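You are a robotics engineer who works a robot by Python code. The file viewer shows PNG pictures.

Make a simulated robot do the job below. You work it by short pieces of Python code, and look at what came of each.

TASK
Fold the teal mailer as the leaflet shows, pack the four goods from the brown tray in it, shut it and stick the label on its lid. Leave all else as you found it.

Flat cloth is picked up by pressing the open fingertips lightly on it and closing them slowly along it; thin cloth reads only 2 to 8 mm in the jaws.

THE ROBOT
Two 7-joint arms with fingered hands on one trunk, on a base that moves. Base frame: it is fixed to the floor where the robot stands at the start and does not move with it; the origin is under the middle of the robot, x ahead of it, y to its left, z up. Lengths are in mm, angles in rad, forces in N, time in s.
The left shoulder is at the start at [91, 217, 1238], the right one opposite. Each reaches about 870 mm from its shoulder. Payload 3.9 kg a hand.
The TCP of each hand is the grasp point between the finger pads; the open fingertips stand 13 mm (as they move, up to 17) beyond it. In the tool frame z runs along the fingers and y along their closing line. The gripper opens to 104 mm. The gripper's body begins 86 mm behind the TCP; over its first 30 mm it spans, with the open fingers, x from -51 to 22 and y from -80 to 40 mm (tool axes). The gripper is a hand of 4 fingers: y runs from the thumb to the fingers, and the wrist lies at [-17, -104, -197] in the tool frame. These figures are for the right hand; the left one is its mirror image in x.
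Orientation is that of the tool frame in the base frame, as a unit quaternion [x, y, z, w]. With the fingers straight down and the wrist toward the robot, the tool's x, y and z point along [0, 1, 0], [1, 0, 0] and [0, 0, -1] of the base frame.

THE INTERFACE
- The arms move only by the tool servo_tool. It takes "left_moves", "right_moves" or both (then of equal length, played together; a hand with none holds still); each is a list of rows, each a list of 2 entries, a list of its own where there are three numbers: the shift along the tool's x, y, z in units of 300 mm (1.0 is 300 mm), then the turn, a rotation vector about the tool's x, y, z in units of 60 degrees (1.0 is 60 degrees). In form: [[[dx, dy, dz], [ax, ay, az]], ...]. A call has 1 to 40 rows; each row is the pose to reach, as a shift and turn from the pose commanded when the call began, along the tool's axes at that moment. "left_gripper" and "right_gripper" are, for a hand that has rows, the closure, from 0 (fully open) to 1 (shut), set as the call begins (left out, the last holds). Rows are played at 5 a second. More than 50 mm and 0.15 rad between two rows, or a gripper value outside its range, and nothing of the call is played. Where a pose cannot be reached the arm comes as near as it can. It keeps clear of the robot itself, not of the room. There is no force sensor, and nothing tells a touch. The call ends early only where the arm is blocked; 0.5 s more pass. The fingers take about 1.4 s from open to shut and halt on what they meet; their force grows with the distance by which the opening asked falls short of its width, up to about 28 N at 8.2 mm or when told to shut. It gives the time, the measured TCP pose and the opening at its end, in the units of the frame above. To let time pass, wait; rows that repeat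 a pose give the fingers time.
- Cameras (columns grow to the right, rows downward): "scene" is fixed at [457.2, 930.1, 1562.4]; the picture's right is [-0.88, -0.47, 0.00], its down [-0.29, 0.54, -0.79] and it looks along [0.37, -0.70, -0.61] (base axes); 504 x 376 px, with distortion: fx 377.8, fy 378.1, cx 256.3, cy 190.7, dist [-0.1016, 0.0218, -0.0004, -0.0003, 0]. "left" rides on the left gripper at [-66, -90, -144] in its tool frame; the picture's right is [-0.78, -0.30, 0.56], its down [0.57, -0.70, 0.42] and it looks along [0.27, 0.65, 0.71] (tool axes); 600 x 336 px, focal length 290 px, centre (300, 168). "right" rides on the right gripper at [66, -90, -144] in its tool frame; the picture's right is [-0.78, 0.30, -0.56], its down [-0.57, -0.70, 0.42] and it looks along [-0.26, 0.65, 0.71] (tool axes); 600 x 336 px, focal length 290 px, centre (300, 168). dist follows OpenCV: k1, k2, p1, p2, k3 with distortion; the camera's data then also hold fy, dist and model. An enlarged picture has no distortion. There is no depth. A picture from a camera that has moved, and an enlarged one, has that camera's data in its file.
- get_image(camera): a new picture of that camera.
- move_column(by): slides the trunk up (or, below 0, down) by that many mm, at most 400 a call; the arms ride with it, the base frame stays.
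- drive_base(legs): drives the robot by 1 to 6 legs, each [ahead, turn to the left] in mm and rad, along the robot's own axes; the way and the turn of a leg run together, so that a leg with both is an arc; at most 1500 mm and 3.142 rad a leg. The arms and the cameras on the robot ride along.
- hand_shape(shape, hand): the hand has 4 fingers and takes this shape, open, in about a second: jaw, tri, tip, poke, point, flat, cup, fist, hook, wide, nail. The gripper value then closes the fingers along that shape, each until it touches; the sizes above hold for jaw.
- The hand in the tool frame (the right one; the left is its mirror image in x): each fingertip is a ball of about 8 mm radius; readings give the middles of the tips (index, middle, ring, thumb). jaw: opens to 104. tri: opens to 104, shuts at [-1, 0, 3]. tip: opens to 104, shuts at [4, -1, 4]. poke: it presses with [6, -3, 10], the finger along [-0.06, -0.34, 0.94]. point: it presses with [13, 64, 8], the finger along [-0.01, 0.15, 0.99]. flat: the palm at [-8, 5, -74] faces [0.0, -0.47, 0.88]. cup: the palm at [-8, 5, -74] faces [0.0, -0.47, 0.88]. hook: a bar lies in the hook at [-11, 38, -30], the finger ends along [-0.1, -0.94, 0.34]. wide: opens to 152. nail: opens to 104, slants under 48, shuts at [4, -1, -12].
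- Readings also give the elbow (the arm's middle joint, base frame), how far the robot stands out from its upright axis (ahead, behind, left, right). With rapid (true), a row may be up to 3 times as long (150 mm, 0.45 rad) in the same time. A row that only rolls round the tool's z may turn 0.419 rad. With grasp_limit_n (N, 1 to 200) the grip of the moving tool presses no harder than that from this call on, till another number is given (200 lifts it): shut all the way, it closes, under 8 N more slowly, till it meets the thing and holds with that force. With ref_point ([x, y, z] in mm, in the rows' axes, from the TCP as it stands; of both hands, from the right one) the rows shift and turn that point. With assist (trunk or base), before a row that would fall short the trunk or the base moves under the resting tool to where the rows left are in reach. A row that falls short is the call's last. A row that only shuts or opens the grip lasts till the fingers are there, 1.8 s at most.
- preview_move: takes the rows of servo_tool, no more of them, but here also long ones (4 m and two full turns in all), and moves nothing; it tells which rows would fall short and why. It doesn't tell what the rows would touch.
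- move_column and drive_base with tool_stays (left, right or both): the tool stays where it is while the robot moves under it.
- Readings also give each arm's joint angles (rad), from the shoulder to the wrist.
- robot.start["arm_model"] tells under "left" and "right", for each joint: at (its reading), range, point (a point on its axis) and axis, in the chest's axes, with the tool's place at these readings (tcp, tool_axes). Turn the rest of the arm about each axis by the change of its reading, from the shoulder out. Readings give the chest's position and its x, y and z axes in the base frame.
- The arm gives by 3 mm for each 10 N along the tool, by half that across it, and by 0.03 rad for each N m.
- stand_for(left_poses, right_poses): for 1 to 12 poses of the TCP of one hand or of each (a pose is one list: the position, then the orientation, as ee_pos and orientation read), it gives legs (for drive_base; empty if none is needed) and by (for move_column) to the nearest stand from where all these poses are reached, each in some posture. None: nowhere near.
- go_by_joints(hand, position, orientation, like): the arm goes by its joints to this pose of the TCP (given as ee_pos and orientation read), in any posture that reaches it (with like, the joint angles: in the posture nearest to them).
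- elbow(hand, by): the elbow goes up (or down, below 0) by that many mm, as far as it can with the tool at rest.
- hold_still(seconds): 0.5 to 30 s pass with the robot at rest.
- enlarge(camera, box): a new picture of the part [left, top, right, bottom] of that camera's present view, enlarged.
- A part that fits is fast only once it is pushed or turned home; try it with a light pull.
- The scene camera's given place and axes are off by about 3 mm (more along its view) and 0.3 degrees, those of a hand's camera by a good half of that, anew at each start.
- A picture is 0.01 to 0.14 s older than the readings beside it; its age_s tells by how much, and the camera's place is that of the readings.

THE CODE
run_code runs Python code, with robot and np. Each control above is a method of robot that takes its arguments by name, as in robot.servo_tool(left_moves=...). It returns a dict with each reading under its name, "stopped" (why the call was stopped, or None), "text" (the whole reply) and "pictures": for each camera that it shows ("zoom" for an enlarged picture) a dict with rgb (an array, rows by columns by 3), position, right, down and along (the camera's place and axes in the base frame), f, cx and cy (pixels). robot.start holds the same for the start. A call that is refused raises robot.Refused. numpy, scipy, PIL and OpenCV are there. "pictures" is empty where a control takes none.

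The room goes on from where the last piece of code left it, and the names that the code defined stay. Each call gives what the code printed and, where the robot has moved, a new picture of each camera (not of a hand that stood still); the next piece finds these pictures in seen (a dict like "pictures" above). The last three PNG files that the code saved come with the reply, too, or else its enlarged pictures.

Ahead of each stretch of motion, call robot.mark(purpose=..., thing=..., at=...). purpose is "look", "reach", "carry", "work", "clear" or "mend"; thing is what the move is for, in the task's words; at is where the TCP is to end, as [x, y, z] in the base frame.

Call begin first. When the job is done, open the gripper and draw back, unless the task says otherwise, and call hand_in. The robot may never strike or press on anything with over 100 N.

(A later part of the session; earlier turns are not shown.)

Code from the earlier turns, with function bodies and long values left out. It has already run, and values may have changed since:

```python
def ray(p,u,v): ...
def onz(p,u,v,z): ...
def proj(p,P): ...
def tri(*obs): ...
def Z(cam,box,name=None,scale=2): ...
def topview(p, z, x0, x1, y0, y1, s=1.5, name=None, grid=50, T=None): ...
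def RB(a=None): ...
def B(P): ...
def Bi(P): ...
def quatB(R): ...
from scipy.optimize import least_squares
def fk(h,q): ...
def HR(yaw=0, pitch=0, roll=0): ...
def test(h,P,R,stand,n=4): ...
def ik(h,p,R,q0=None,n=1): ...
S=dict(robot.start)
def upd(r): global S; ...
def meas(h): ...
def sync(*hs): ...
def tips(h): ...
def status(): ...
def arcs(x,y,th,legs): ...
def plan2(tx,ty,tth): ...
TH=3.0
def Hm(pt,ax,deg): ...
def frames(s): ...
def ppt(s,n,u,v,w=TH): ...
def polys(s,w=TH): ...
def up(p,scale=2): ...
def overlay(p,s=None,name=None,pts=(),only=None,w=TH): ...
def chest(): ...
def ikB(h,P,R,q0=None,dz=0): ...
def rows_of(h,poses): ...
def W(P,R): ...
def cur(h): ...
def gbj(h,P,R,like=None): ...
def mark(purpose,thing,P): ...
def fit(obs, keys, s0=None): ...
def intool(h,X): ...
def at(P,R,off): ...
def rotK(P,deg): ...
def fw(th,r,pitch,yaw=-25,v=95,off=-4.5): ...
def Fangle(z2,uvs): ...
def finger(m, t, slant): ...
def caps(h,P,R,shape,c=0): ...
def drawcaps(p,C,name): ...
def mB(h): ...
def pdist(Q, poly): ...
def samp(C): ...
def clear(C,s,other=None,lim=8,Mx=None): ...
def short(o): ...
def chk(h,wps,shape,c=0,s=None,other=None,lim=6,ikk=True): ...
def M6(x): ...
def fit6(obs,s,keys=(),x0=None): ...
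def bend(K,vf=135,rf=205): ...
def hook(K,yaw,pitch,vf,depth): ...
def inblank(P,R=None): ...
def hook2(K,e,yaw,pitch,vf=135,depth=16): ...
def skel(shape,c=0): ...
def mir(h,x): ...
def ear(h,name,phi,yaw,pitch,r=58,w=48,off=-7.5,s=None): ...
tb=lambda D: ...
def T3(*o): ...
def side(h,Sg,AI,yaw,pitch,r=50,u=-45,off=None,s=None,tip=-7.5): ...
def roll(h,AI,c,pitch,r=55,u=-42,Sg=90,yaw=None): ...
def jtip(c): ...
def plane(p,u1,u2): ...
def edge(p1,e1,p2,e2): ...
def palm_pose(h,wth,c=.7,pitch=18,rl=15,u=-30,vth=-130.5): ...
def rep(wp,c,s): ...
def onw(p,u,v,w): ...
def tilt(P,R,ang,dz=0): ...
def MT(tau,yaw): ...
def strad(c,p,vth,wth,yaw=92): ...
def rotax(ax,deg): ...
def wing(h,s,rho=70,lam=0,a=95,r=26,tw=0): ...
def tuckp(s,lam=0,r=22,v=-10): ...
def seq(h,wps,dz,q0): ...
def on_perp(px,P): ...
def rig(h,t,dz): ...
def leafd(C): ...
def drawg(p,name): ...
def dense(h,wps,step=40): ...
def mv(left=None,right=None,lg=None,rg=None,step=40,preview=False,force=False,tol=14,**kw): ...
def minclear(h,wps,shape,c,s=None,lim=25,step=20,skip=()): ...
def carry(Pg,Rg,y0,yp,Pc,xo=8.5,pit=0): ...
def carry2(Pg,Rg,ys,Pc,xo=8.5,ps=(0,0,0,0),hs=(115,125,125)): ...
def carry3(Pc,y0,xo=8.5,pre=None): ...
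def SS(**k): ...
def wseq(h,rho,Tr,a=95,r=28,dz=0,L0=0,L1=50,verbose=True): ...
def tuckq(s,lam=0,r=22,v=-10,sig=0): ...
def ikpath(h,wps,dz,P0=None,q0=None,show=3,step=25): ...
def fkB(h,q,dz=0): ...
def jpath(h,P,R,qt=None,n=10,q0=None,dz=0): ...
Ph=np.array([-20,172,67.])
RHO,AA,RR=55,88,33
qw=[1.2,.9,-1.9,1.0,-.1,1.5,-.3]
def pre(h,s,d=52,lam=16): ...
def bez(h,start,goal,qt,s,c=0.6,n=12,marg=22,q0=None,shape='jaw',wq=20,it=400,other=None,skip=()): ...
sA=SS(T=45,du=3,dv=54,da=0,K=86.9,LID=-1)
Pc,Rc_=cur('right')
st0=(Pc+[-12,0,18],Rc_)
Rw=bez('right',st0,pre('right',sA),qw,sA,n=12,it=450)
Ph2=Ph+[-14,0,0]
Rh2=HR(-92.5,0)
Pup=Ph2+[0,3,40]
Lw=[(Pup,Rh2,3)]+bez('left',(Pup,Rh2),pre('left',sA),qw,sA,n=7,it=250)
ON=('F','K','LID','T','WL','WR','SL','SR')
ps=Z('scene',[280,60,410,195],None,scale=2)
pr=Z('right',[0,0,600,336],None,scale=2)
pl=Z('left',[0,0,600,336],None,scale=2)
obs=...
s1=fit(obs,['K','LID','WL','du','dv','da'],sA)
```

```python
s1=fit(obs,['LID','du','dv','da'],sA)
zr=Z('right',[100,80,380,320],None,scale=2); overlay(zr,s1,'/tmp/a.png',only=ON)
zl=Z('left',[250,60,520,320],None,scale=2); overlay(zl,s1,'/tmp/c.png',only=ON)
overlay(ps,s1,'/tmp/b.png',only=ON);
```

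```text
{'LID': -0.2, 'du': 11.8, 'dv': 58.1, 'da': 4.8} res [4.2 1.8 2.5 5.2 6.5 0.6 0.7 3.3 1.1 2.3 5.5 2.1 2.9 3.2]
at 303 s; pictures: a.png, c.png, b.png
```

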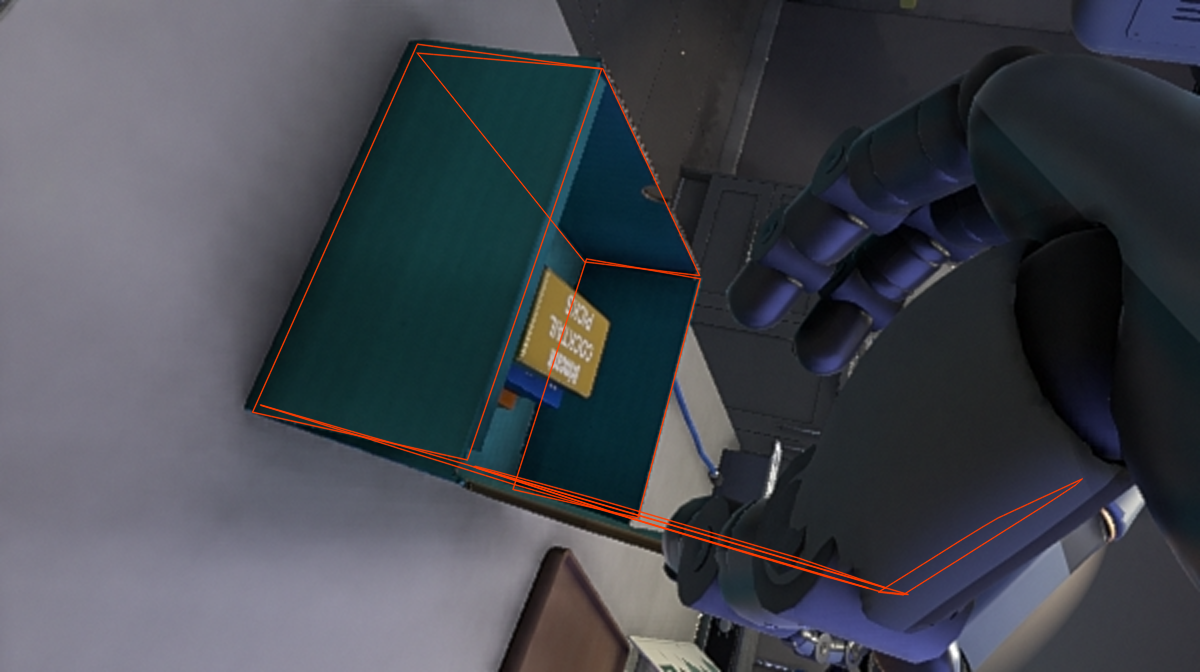

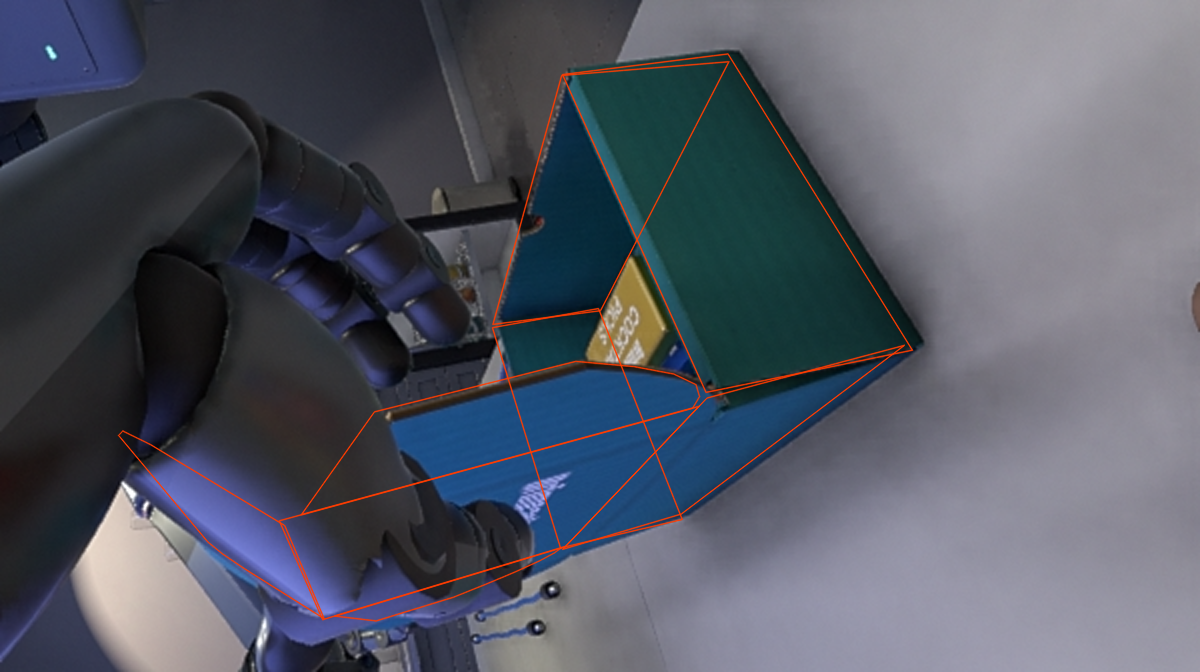

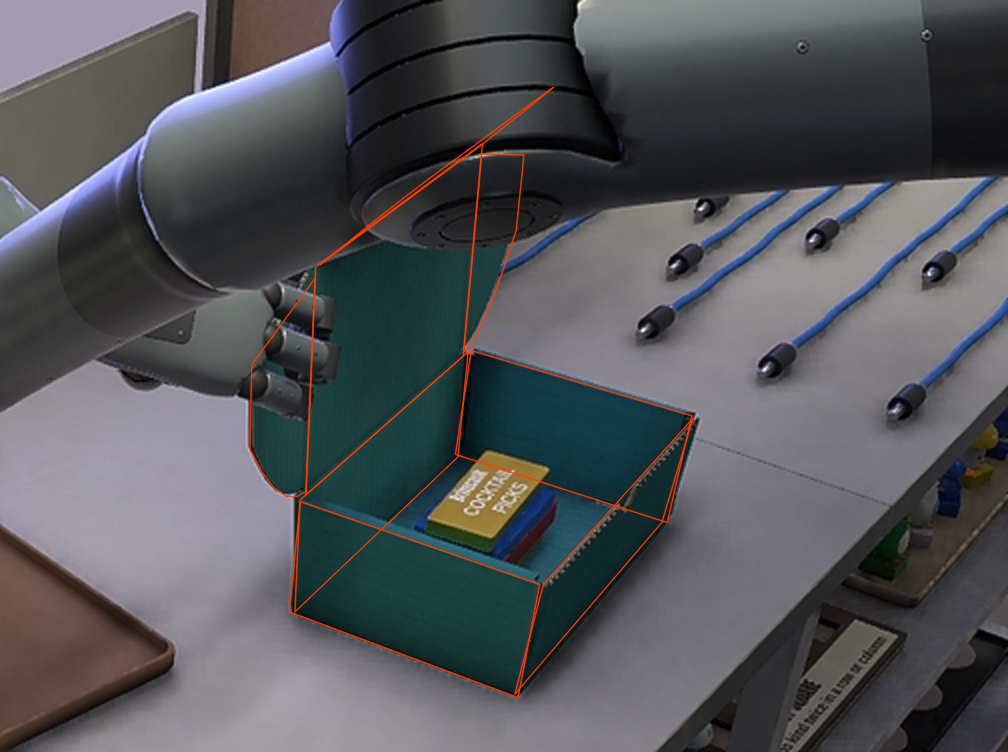

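```python
sA=dict(s1); sA.update(T=45,K=86,LID=0.3,WL=0,WR=-2)
def SA(**k):
    s=dict(sA); s.update(k); return s
RHO,AA,RR=55,84,33
def rep(h,s,w,c,lim=12):
    me='WL' if h=='left' else 'WR'
    return short({k:v for k,v in clear(caps(h,*w,'jaw',c),s,None,30).items() if (v<lim or k[1]=='rack') and not(c>.8 and k[1]==me and k[0][0] in 'ft')})
steps=[(0,0,24,0),(20,0,22,0),(45,0,16,0),(70,0,5,0),(100,0,-8,0),(100,16,-8,0),(100,32,-8,3),(100,42,-8,8),(100,48,-8,12)]
for h in('left','right'):
    q=S[h+'_joint angles']
    for Wd,L,lam,tw in steps:
        s=SA(WL=Wd,WR=Wd,LID=L,K=86+4*min(L/16,1)); w=wing(h,s,RHO,lam,AA,RR,tw); e,q,el,wr=ikB(h,*w,q)
        print(h[0],Wd,L,w[0].round(),e,np.round(q,1).tolist(),wr,rep(h,s,w,.95))
```

```text
l 0 0 [ 88. 208. 166.] 0.0 [1.2, 1.2, -1.9, 1.4, -0.1, 1.2, -0.2] [115. 392. 290.] f22|LID:4.2 f12|LID:11.9
l 20 0 [ 77. 206. 167.] 0.0 [1.2, 1.4, -1.8, 1.7, 0.0, 0.8, -0.2] [ 47. 386. 295.] f22|LID:4.5
l 45 0 [ 65. 197. 168.] 0.0 [0.9, 1.5, -1.6, 2.1, 0.2, 0.3, -0.2] [-21. 355. 300.] f22|LID:5.5
l 70 0 [ 59. 184. 168.] 0.0 [0.5, 1.4, -1.1, 2.2, 0.1, -0.1, -0.1] [-63. 315. 303.] f22|LID:8.1
l 100 0 [ 58. 167. 168.] 0.0 [0.3, 1.2, -1.0, 2.3, -0.1, -0.5, 0.1] [-95. 254. 305.] f22|LID:5.9
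l 100 16 [ 25. 164. 154.] 0.0 [-0.3, 0.8, -0.7, 2.1, -0.9, -0.3, -0.0] [-166.  248.  233.] f22|LID:5.9
l 100 32 [  8. 163. 137.] 0.0 [-0.6, 0.3, -0.5, 2.0, -0.9, 0.2, -0.6] [-197.  245.  172.] f22|LID:4.6
l 100 42 [ -1. 162. 123.] 0.0 [-0.7, 0.1, -0.4, 1.9, -0.9, 0.4, -0.8] [-208.  244.  141.] f22|LID:2.6 f21|LID:10.7
l 100 48 [ -5. 162. 115.] 0.0 [-0.7, 0.1, -0.4, 1.9, -0.8, 0.5, -0.9] [-212.  244.  126.] f22|LID:1.1 f00|F:6.5 f21|LID:8.5 palm|F:10.5
r 0 0 [111. -78. 166.] 0.0 [1.1, 0.9, -1.5, 1.0, -0.4, 1.5, -0.1] [ 169. -254.  290.] f22|LID:4.2 f12|LID:11.9 wrist2|rack:24.5
r 20 0 [100. -77. 167.] 0.0 [1.0, 1.2, -1.5, 1.4, -0.3, 1.1, 0.1] [ 100. -259.  295.] f22|LID:4.5
r 45 0 [ 87. -70. 168.] 0.0 [0.8, 1.3, -1.4, 1.8, -0.3, 0.6, 0.2] [  29. -240.  300.] f22|LID:5.5
r 70 0 [ 79. -58. 168.] 0.0 [0.8, 1.4, -1.4, 2.0, -0.3, 0.2, 0.3] [ -19. -207.  303.] f22|LID:8.1
r 100 0 [ 76. -42. 168.] 0.0 [0.8, 1.3, -1.4, 2.1, -0.3, -0.3, 0.3] [ -61. -152.  305.] f22|LID:5.9
r 100 16 [ 43. -44. 154.] 0.0 [0.5, 1.3, -1.3, 2.0, -1.4, -0.4, 1.1] [-132. -158.  233.] f22|LID:5.9
r 100 32 [ 25. -46. 137.] 0.0 [0.5, 1.2, -1.4, 1.9, -1.7, -0.6, 1.2] [-163. -161.  172.] f22|LID:4.6
r 100 42 [ 17. -47. 123.] 0.0 [0.4, 1.1, -1.4, 1.8, -1.8, -0.8, 1.2] [-174. -162.  141.] f22|LID:2.6 f21|LID:10.7
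r 100 48 [ 13. -47. 115.] 0.0 [0.4, 1.1, -1.4, 1.8, -1.9, -0.8, 1.2] [-178. -162.  126.] f22|LID:1.1 f00|F:6.5 f21|LID:8.5 palm|F:10.5
at 303 s; pictures: none, as the robot has not moved
```

```python
RR=34; sync()
def appr(h,lam):
    P,R=wing(h,sA,RHO,lam,AA,RR); g=1 if h=='left' else -1; M=frames(sA)['WL' if g>0 else 'WR']
    return [(P+g*M[:3,1]*(56 if g<0 else 38)+M[:3,0]*14,R,2),(P,R,3)]
Lw,Rw=appr('left',18),appr('right',25)
print(minclear('left',Lw,'jaw',0.58,sA,lim=25,step=8)); print(minclear('right',Rw,'jaw',0.58,sA,lim=30,step=8))
mv(left=Lw,right=Rw); status()
zr=Z('right',[100,80,380,320],None,scale=2); overlay(zr,sA,'/tmp/a.png',only=ON)
zl=Z('left',[250,60,520,320],None,scale=2); overlay(zl,sA,'/tmp/c.png',only=ON)
```

```text
{'WL': (12.8, 'f22', [87.0, 248.0, 183.0]), 'LID': (14.9, 'f22', [87.0, 209.0, 166.0])}
{'WR': (10.4, 'f22', [119.0, -127.0, 178.0]), 'rack': (13.8, 'wrist2', [120.0, -134.0, 180.0]), 'LID': (10.9, 'f22', [112.0, -78.0, 166.0])}
t 304.1 stopped None base [261.1, -110.6, -0.226] chest [-446.37   58.43  473.6 ]
left wide w 43.8 tcp [ 88.94 208.17 166.4 ] meas-cmd [ 1.89 -1.24  0.27] [-0.53  0.22 -0.19] q [ 1.24  1.12 -1.91  1.29 -0.09  1.31 -0.24] elb [-146.  477.  470.]
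   tips [[61.4, 197.8, 159.0], [66.2, 188.8, 175.5], [70.8, 180.7, 194.4], [117.4, 218.2, 162.4]]
right jaw w 42.2 tcp [112.94 -79.8  164.3 ] meas-cmd [ 0.66 -1.33 -1.75] [-0.1   0.13  0.04] q [ 1.07  0.9  -1.52  0.97 -0.39  1.51 -0.09] elb [-139. -337.  409.]
   tips [[84.0, -72.8, 156.2], [88.5, -61.6, 172.6], [92.8, -51.6, 191.0], [140.6, -87.8, 160.6]]
at 304 s; pictures: scene, right, left, a.png, c.png
```

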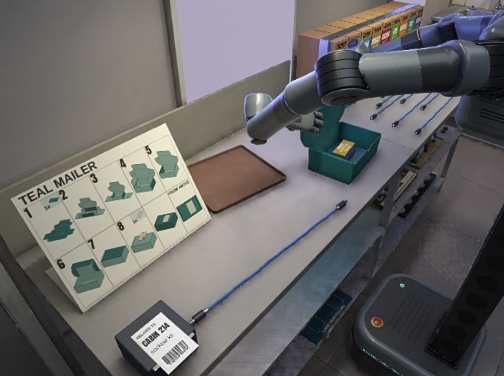

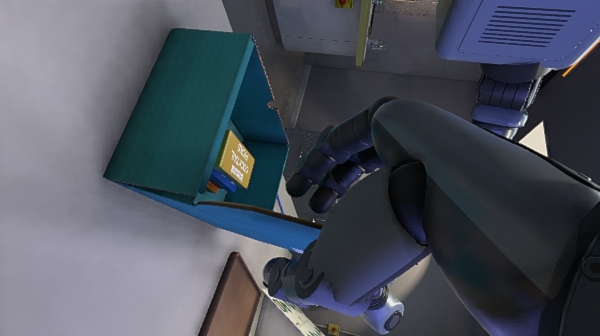

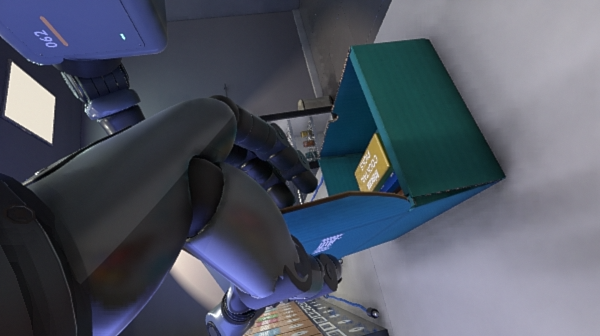

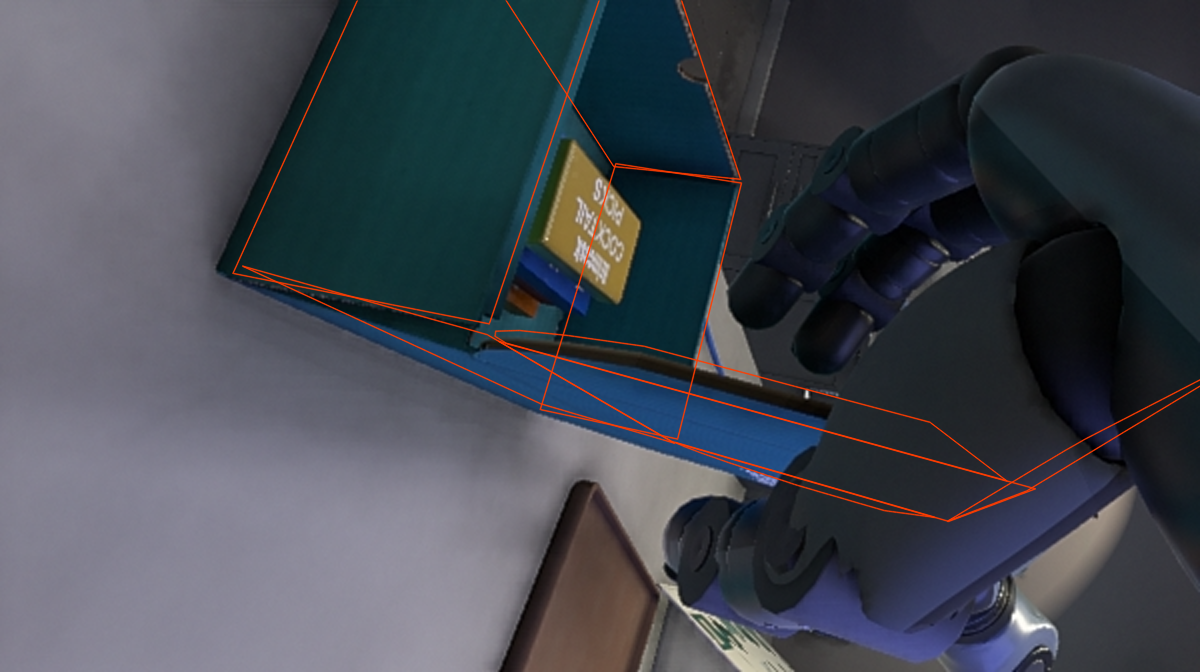

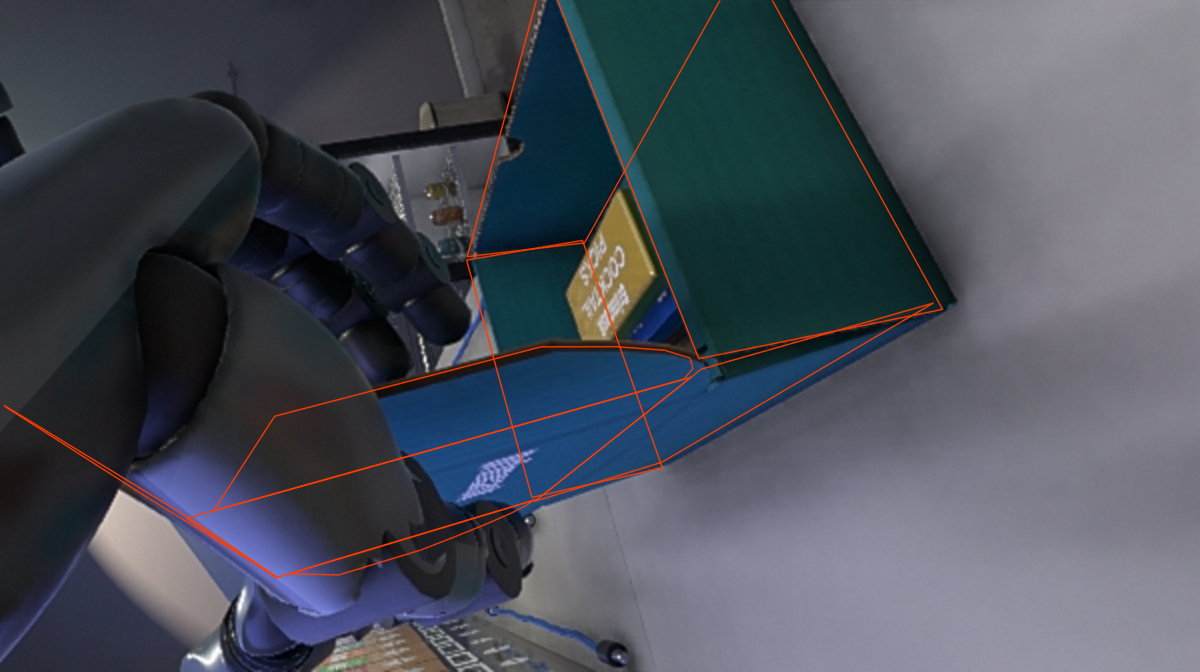

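```python
sync()
wl,wr_=wing('left',sA,RHO,18,AA,RR),wing('right',sA,RHO,25,AA,RR)
mv(left=[(*wl,1)],right=[(*wr_,1)],lg=1,rg=1); status()
def both(steps,n=2,**k):
    L_,R_=[],[]
    for Wd,L,lam,tw in steps:
        s=SA(WL=Wd,WR=Wd,LID=L,K=sA['K']+4*min(max(L,0)/16,1),**k)
        L_.append((*wing('left',s,RHO,lam,AA,RR,tw),n)); R_.append((*wing('right',s,RHO,lam,AA,RR,tw),n))
    return dict(left=L_,right=R_),s
zr=Z('right',[100,80,380,320],None,scale=2); overlay(zr,sA,'/tmp/a.png',only=ON)
zl=Z('left',[250,60,520,320],None,scale=2); overlay(zl,sA,'/tmp/c.png',only=ON)
a_,s2=both([(10,0,25,0),(22,0,25,0),(34,0,24,0),(46,0,22,0),(60,0,14,0),(75,0,5,0),(88,0,-2,0),(100,0,-8,0),(100,16,-8,0),(100,32,-8,3),(100,46,-8,11)])
mv(**a_,preview=True)
```

```text
t 304.7 stopped None base [261.1, -110.6, -0.226] chest [-446.81   58.13  473.6 ]
left wide w 35.2 tcp [ 85.29 211.37 168.3 ] meas-cmd [-1.77  1.97  2.17] [ 0.22  0.12 -0.13] q [ 1.25  1.13 -1.92  1.31 -0.1   1.31 -0.23] elb [-149.  478.  472.]
   tips [[62.7, 204.2, 160.2], [68.3, 193.6, 176.1], [72.9, 186.2, 194.5], [109.2, 219.5, 166.0]]
right jaw w 32.8 tcp [111.57 -79.17 166.  ] meas-cmd [-0.7  -0.7  -0.05] [ 0.21 -0.29  0.11] q [ 1.07  0.91 -1.52  0.99 -0.39  1.5  -0.09] elb [-140. -338.  410.]
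   tips [[89.5, -74.5, 157.6], [93.3, -63.4, 173.9], [98.2, -55.3, 191.4], [136.1, -84.9, 162.1]]
24 rows every row is in reach
at 307 s; pictures: scene, right, left, a.png, c.png
```

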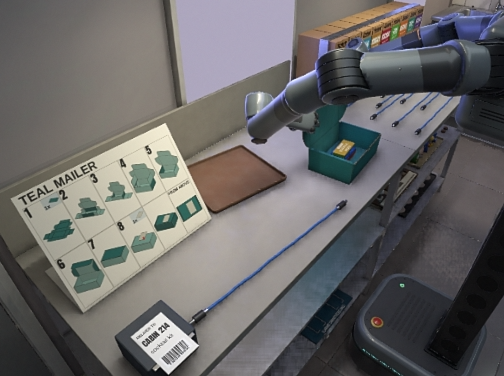

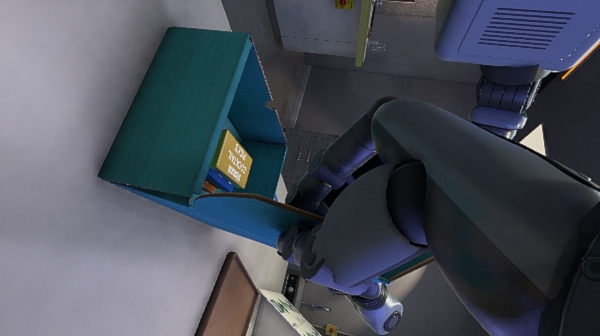

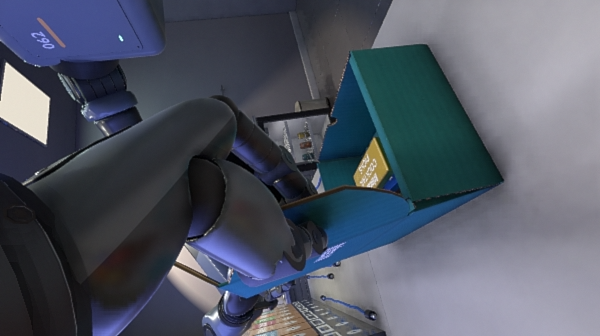

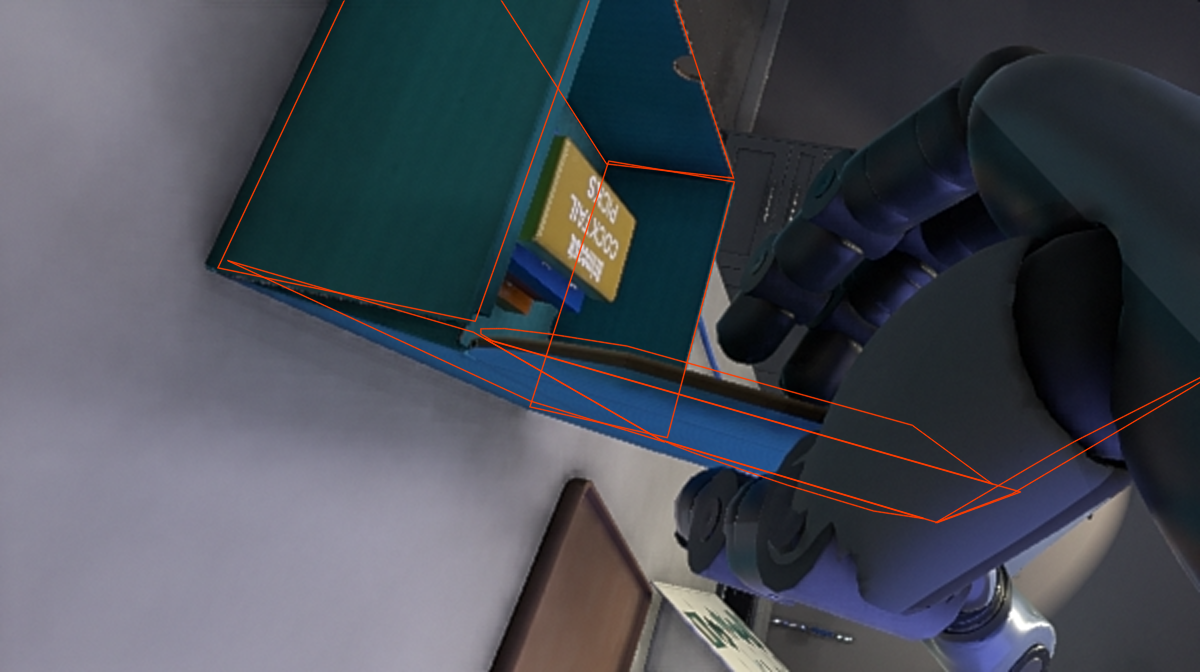

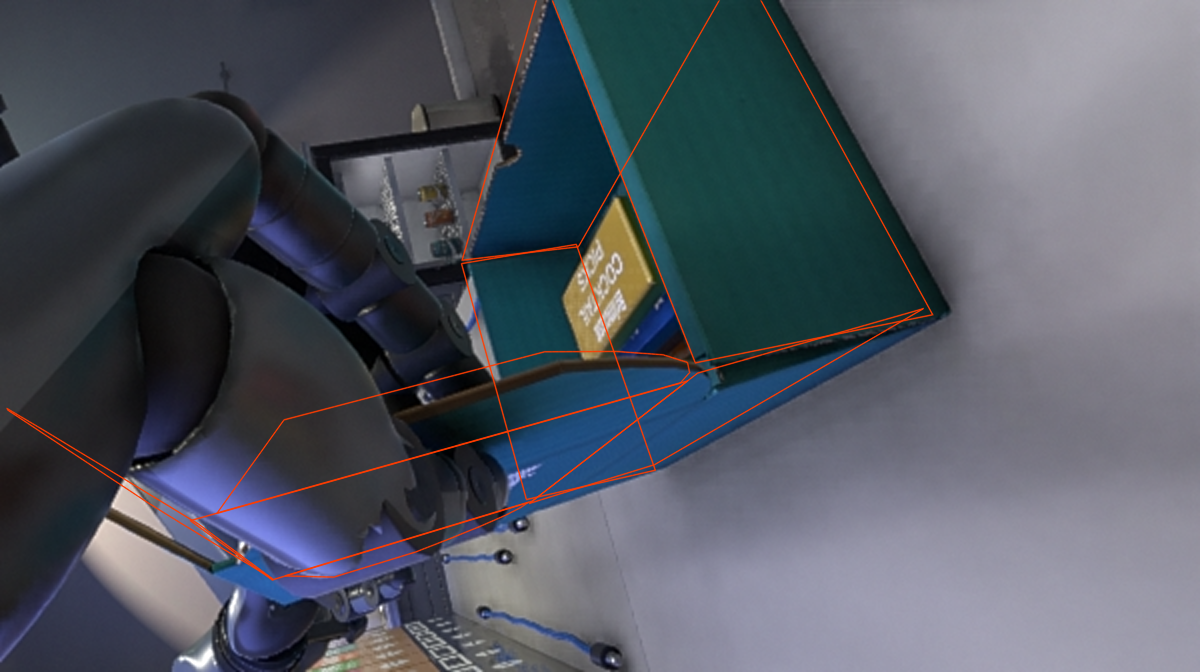

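```python
r=robot.get_image(camera='left'); print([k for k in r if k!='pictures'])
if 'left_ee_pos' in r: upd(r); status()
zr=Z('right',[100,80,380,320],None,scale=2); overlay(zr,sA,'/tmp/a.png',only=ON)
zl=Z('left',[200,60,520,336],None,scale=2); overlay(zl,sA,'/tmp/c.png',only=ON);
```

```text
['stopped', 'text', 'taken']
at 307 s; pictures: a.png, c.png
```

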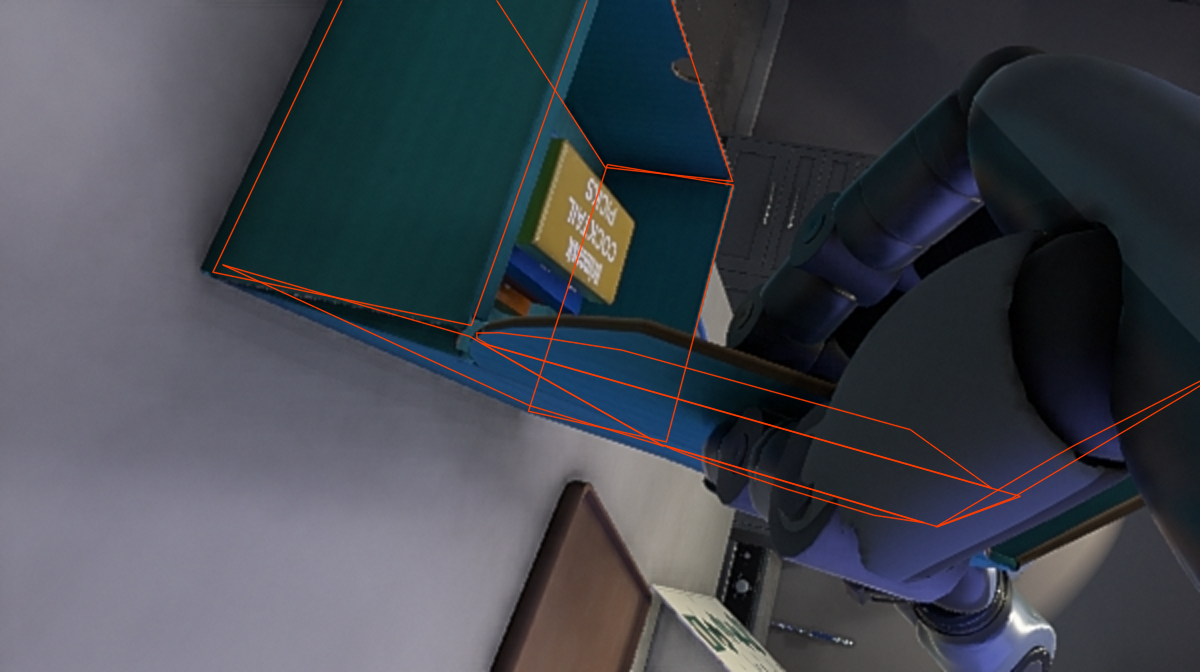

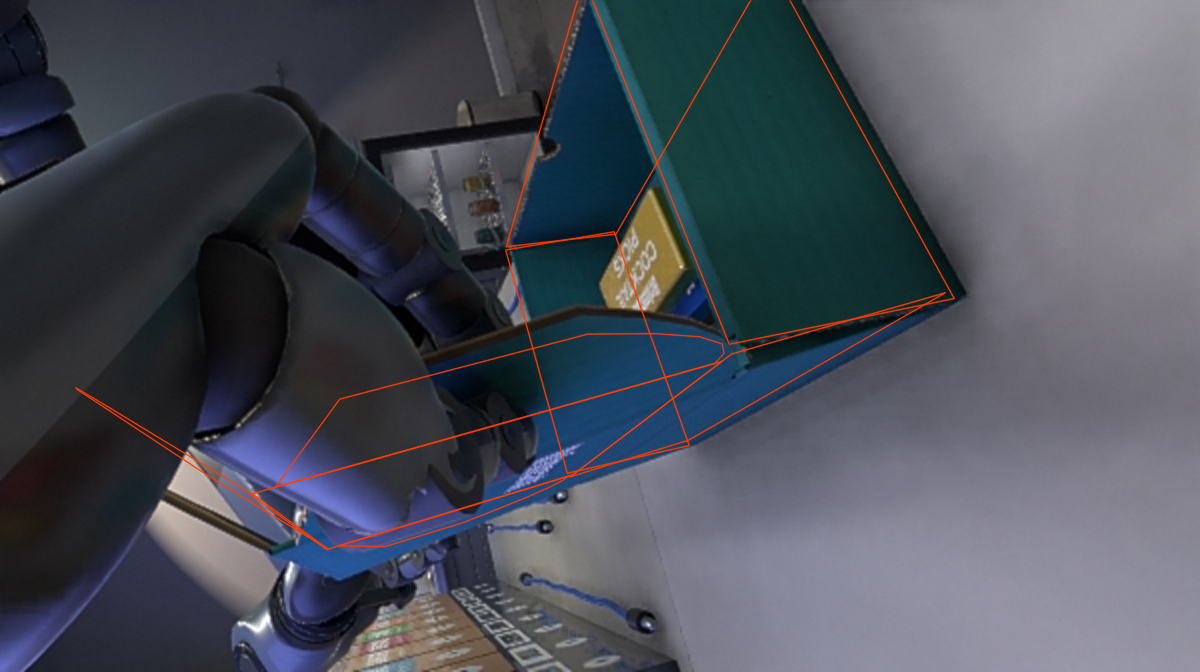

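```python
a_,s2=both([(12,0,19,0),(26,0,19,0),(40,0,18,0),(55,0,15,0)])
mark('work','teal mailer: side wings',a_['left'][-1][0])
mv(**a_); status()
def views(s,zr_=[0,0,600,336],zl_=[0,0,600,336],zs_=[280,60,410,195],only=ON):
    global pr,pl,ps
    ps=Z('scene',zs_,None,scale=2); overlay(ps,s,'/tmp/b.png',only=only)
    pr=Z('right',zr_,None,scale=2); overlay(pr,s,'/tmp/a.png',only=only)
    pl=Z('left',zl_,None,scale=2); overlay(pl,s,'/tmp/c.png',only=only)
views(s2)
```

```text
t 308.7 stopped None base [261.1, -110.6, -0.226] chest [-448.73   56.59  474.5 ]
left wide w 0.4 tcp [ 58.12 191.64 169.7 ] meas-cmd [-2.89 -1.04  1.66] [ 0.5  -0.28 -0.71] q [ 0.63  1.5  -1.31  2.21  0.37  0.04 -0.41] elb [-273.  555.  457.]
   tips [[55.0, 191.0, 162.9], [66.0, 184.6, 176.7], [75.1, 181.8, 192.5], [63.6, 201.4, 169.3]]
right jaw w 1.6 tcp [ 80.13 -63.21 169.7 ] meas-cmd [-2.51  3.21  1.66] [ 0.07 -0.23  0.76] q [ 0.76  1.34 -1.34  1.89 -0.33  0.38  0.26] elb [-248. -427.  433.]
   tips [[76.7, -61.3, 162.1], [86.2, -53.5, 176.1], [93.7, -48.8, 193.5], [85.4, -72.1, 169.5]]
at 309 s; pictures: scene, right, left, b.png, a.png, c.png
```

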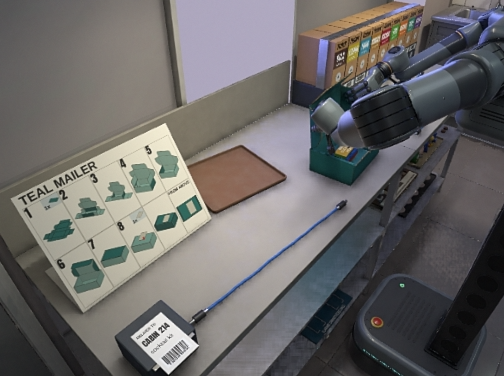

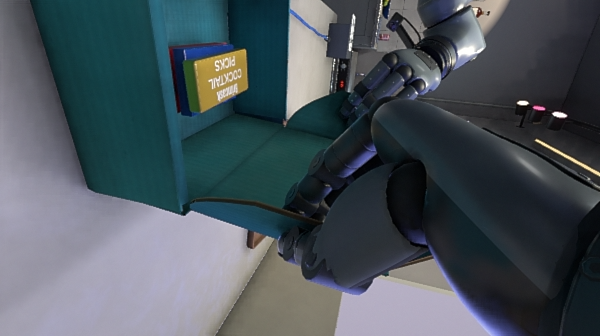

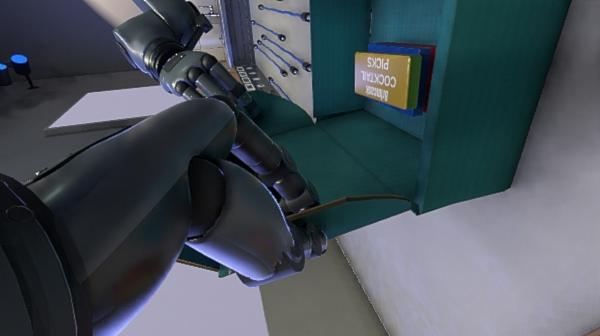

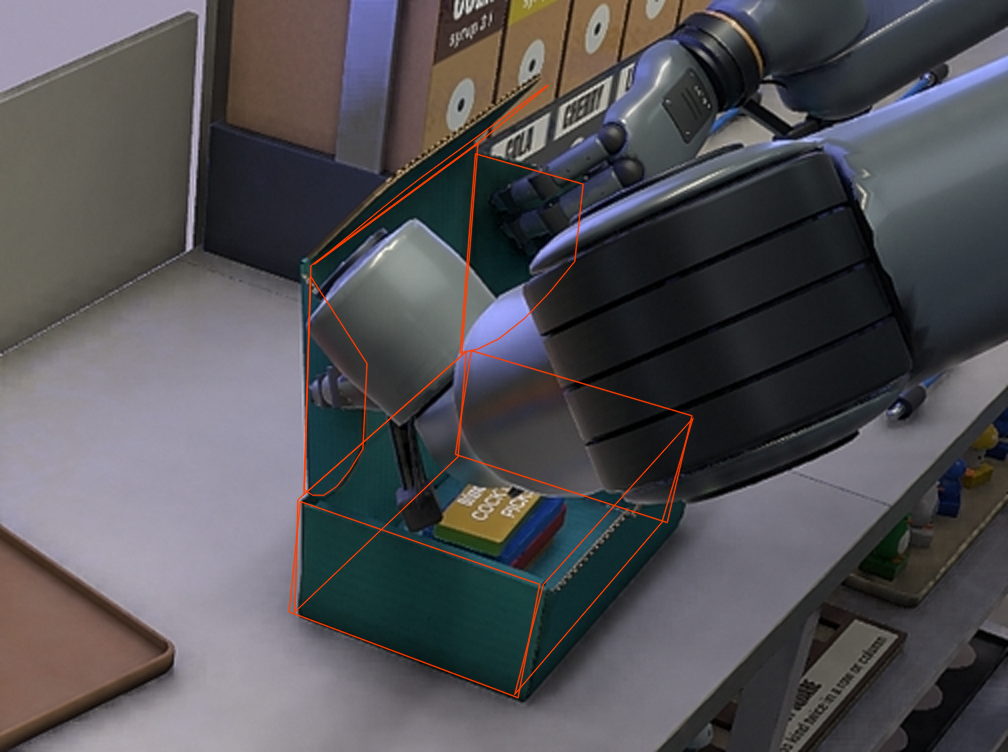

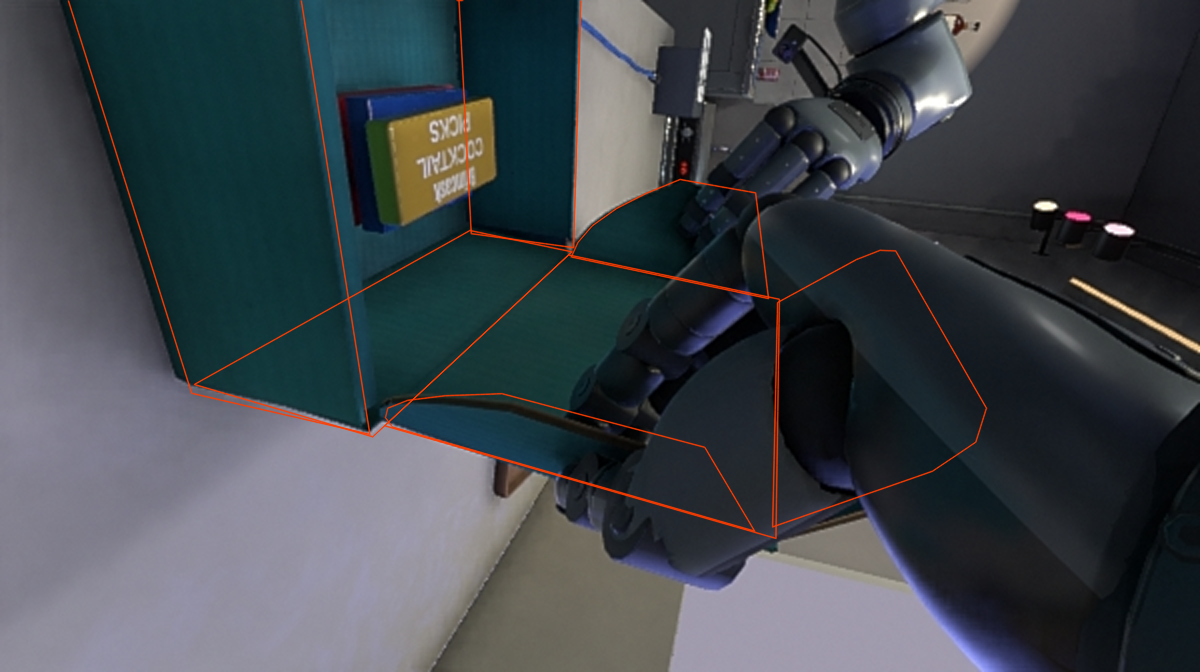

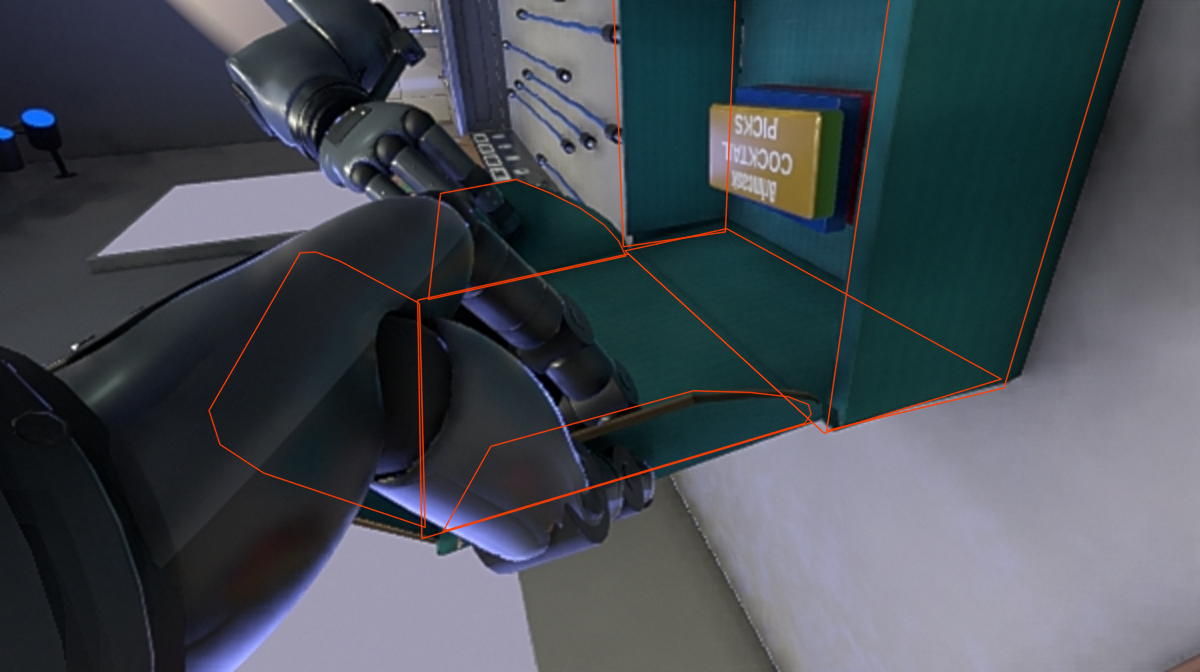

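```python
a_,s2=both([(67,0,11,0),(79,0,6,0),(90,0,1,0),(100,0,-4,0)])
mark('work','teal mailer: side wings',a_['left'][-1][0])
mv(**a_); status(); views(s2)
```

```text
t 311.4 stopped None base [261.1, -110.6, -0.226] chest [-447.     57.58  478.2 ]
left wide w 1.0 tcp [ 58.34 168.68 168.5 ] meas-cmd [0.81 1.78 0.07] [ 0.48 -0.22  0.09] q [ 0.1   1.   -0.81  2.3  -0.01 -0.67 -0.27] elb [-324.  511.  306.]
   tips [[55.8, 166.9, 161.7], [67.5, 167.8, 175.1], [76.6, 167.1, 192.4], [57.3, 179.5, 168.0]]
right jaw w 1.5 tcp [ 74.14 -39.54 170.2 ] meas-cmd [-0.79  2.03  1.77] [-0.19  0.04 -0.08] q [ 0.77  1.28 -1.44  2.15 -0.29 -0.36  0.39] elb [-238. -419.  426.]
   tips [[71.7, -36.2, 164.0], [83.5, -34.1, 176.7], [92.7, -33.3, 194.1], [73.7, -49.0, 169.6]]
at 311 s; pictures: scene, right, left, b.png, a.png, c.png
```

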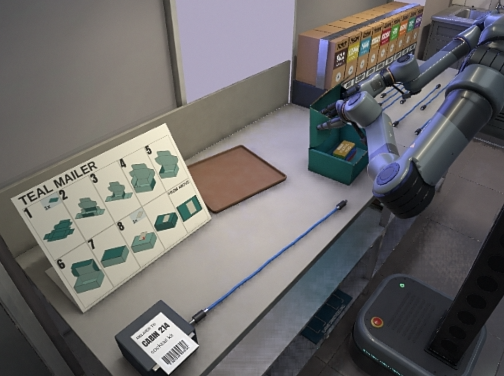

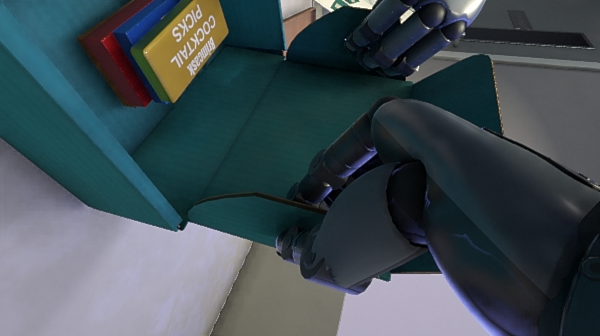

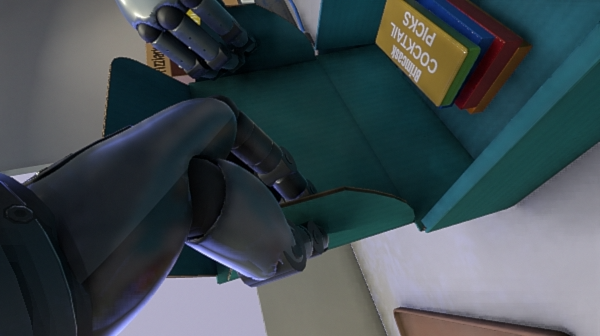

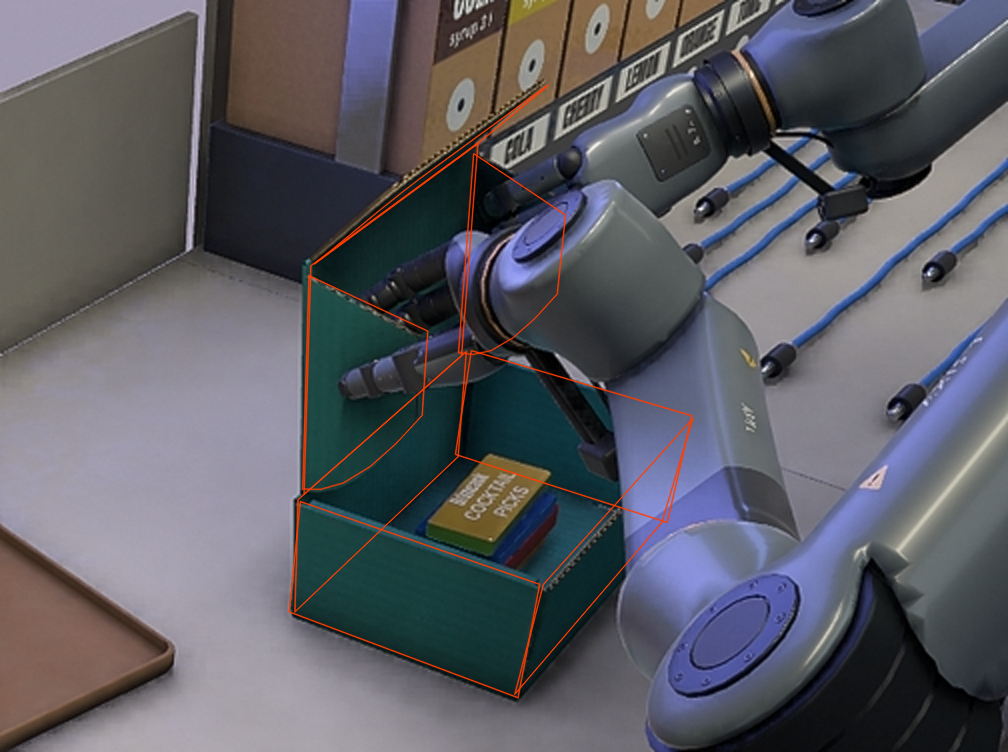

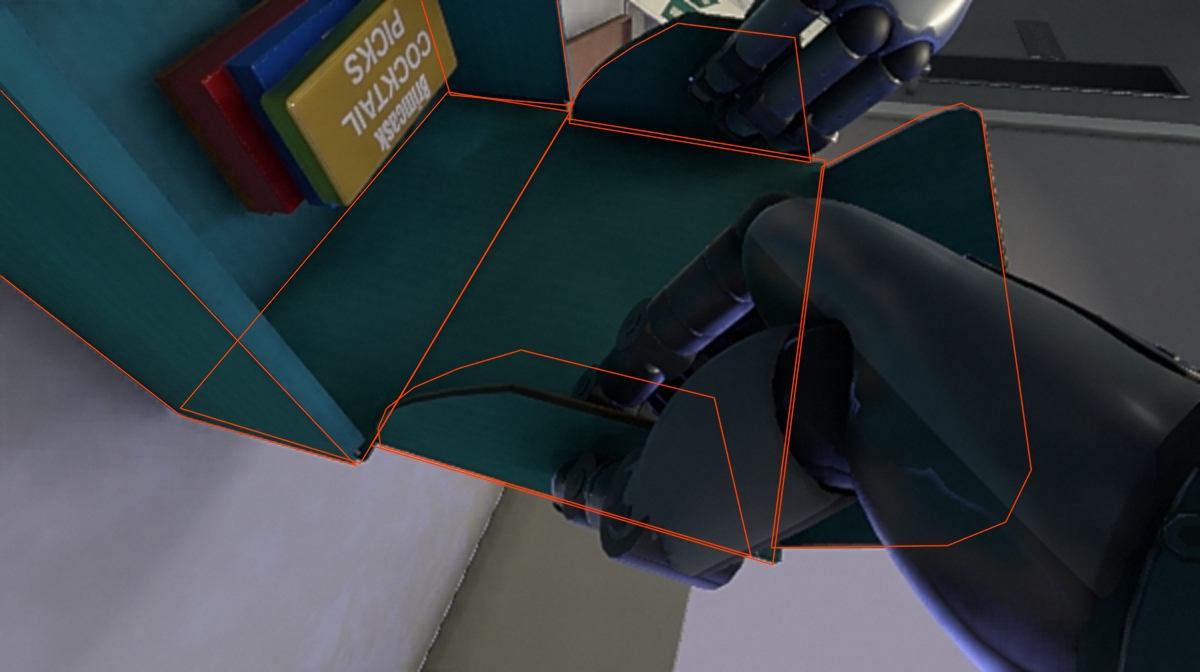

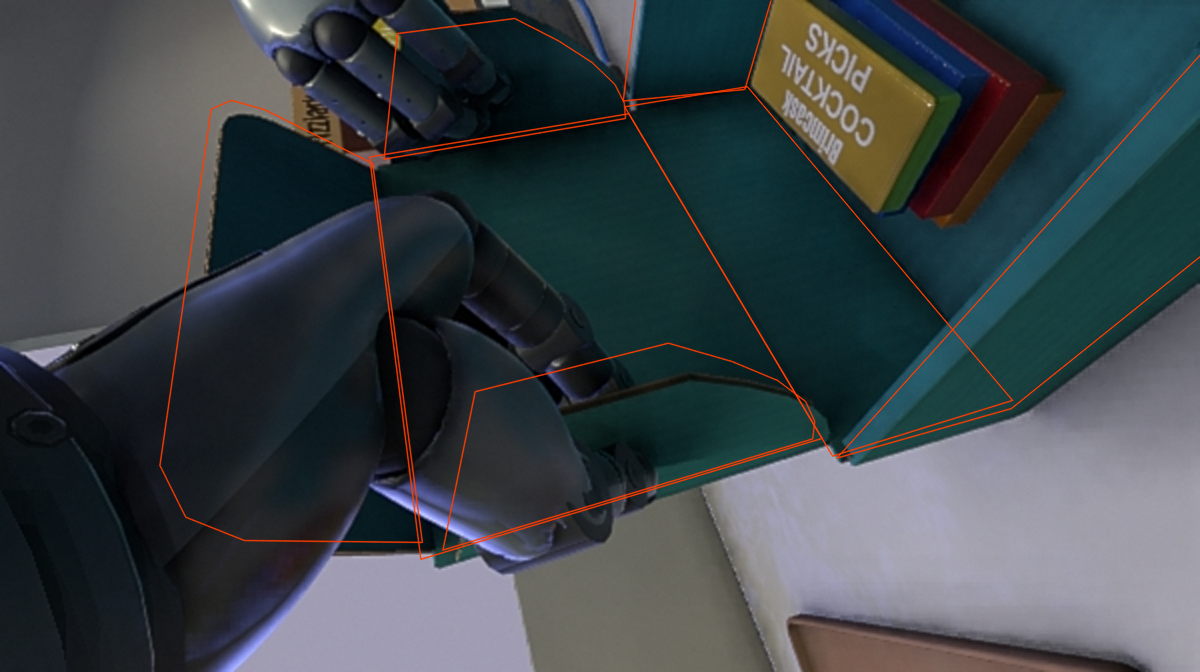

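```python
def fitc(obs,keys,s0,pen=3.):
    # one camera, with a free small shift of that camera
    s=dict(s0)
    def f(x):
        s.update(zip(keys,x[3:])); M=frames(s); r=[]
        for p,uv,n,q in obs:
            X=B((M[n]@[q[0],q[1],q[2] if len(q)>2 else TH,1])[:3]+x[:3]); o,d=ray(p,*uv); e=(X-o)-d*((X-o)@d); r+=list(e)
        return np.r_[r,x[:3]/pen/3]
    o=least_squares(f,[0,0,0]+[s[k] for k in keys]); r=f(o.x)[:-3]
    print({k:round(float(s[k]),1) for k in keys},'shift',o.x[:3].round(1),'res',np.linalg.norm(r.reshape(-1,3),axis=1).round(1)); return s
oR=[(pr,(512,387),'WR',(222,-181.5,1.5)),(pr,(688,14),'WL',(222,181.5,1.5)),(pr,(781,562),'LID',(306,-110.5,0)),(pr,(175,414),'base',(78,-123,0)),(pr,(354,464),'SR',(76.5,-203,0)),(pr,(448,94),'base',(75,113.5,3)),(pr,(826,165),'LID',(306,108,3))]
oL=[(pl,(690,377),'WL',(222,181.5,1.5)),(pl,(522,8),'WR',(222,-181.5,1.5)),(pl,(437,567),'LID',(306,110.5,0)),(pl,(1030,413),'base',(78,123,0)),(pl,(854,464),'SL',(76.5,203,0)),(pl,(746,90),'base',(75,-113.5,3)),(pl,(378,166),'LID',(306,-108,3))]
fitc(oR,['WR','WL','LID'],s2); fitc(oL,['WR','WL','LID'],s2)
s3=fit(oR+oL,['WR','WL','LID','du','dv','da'],s2)
zz=Z('right',[150,150,340,290],None,scale=2); overlay(zz,SA(WL=92,WR=92),'/tmp/a.png',only=ON+('IR','IL'))
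zz2=Z('left',[270,150,460,290],None,scale=2); overlay(zz2,SA(WL=92,WR=92),'/tmp/c.png',only=ON+('IR','IL'));
```

```text
{'WR': 89.3, 'WL': 96.8, 'LID': -1.2} shift [-1.7  1.8  1.8] res [0.2 0.1 2.1 1.2 0.3 1.5 0.9]
{'WR': 94.6, 'WL': 92.4, 'LID': -0.9} shift [ 0.   1.  -3.3] res [0.7 3.2 1.3 1.  0.7 4.7 1.3]
{'WR': 90.6, 'WL': 93.0, 'LID': -1.4, 'du': 10.8, 'dv': 60.0, 'da': 4.9} res [0.9 2.  4.  0.9 0.7 1.3 1.7 2.7 7.7 3.7 2.1 2.5 2.6 3.3]
at 311 s; pictures: a.png, c.png
```

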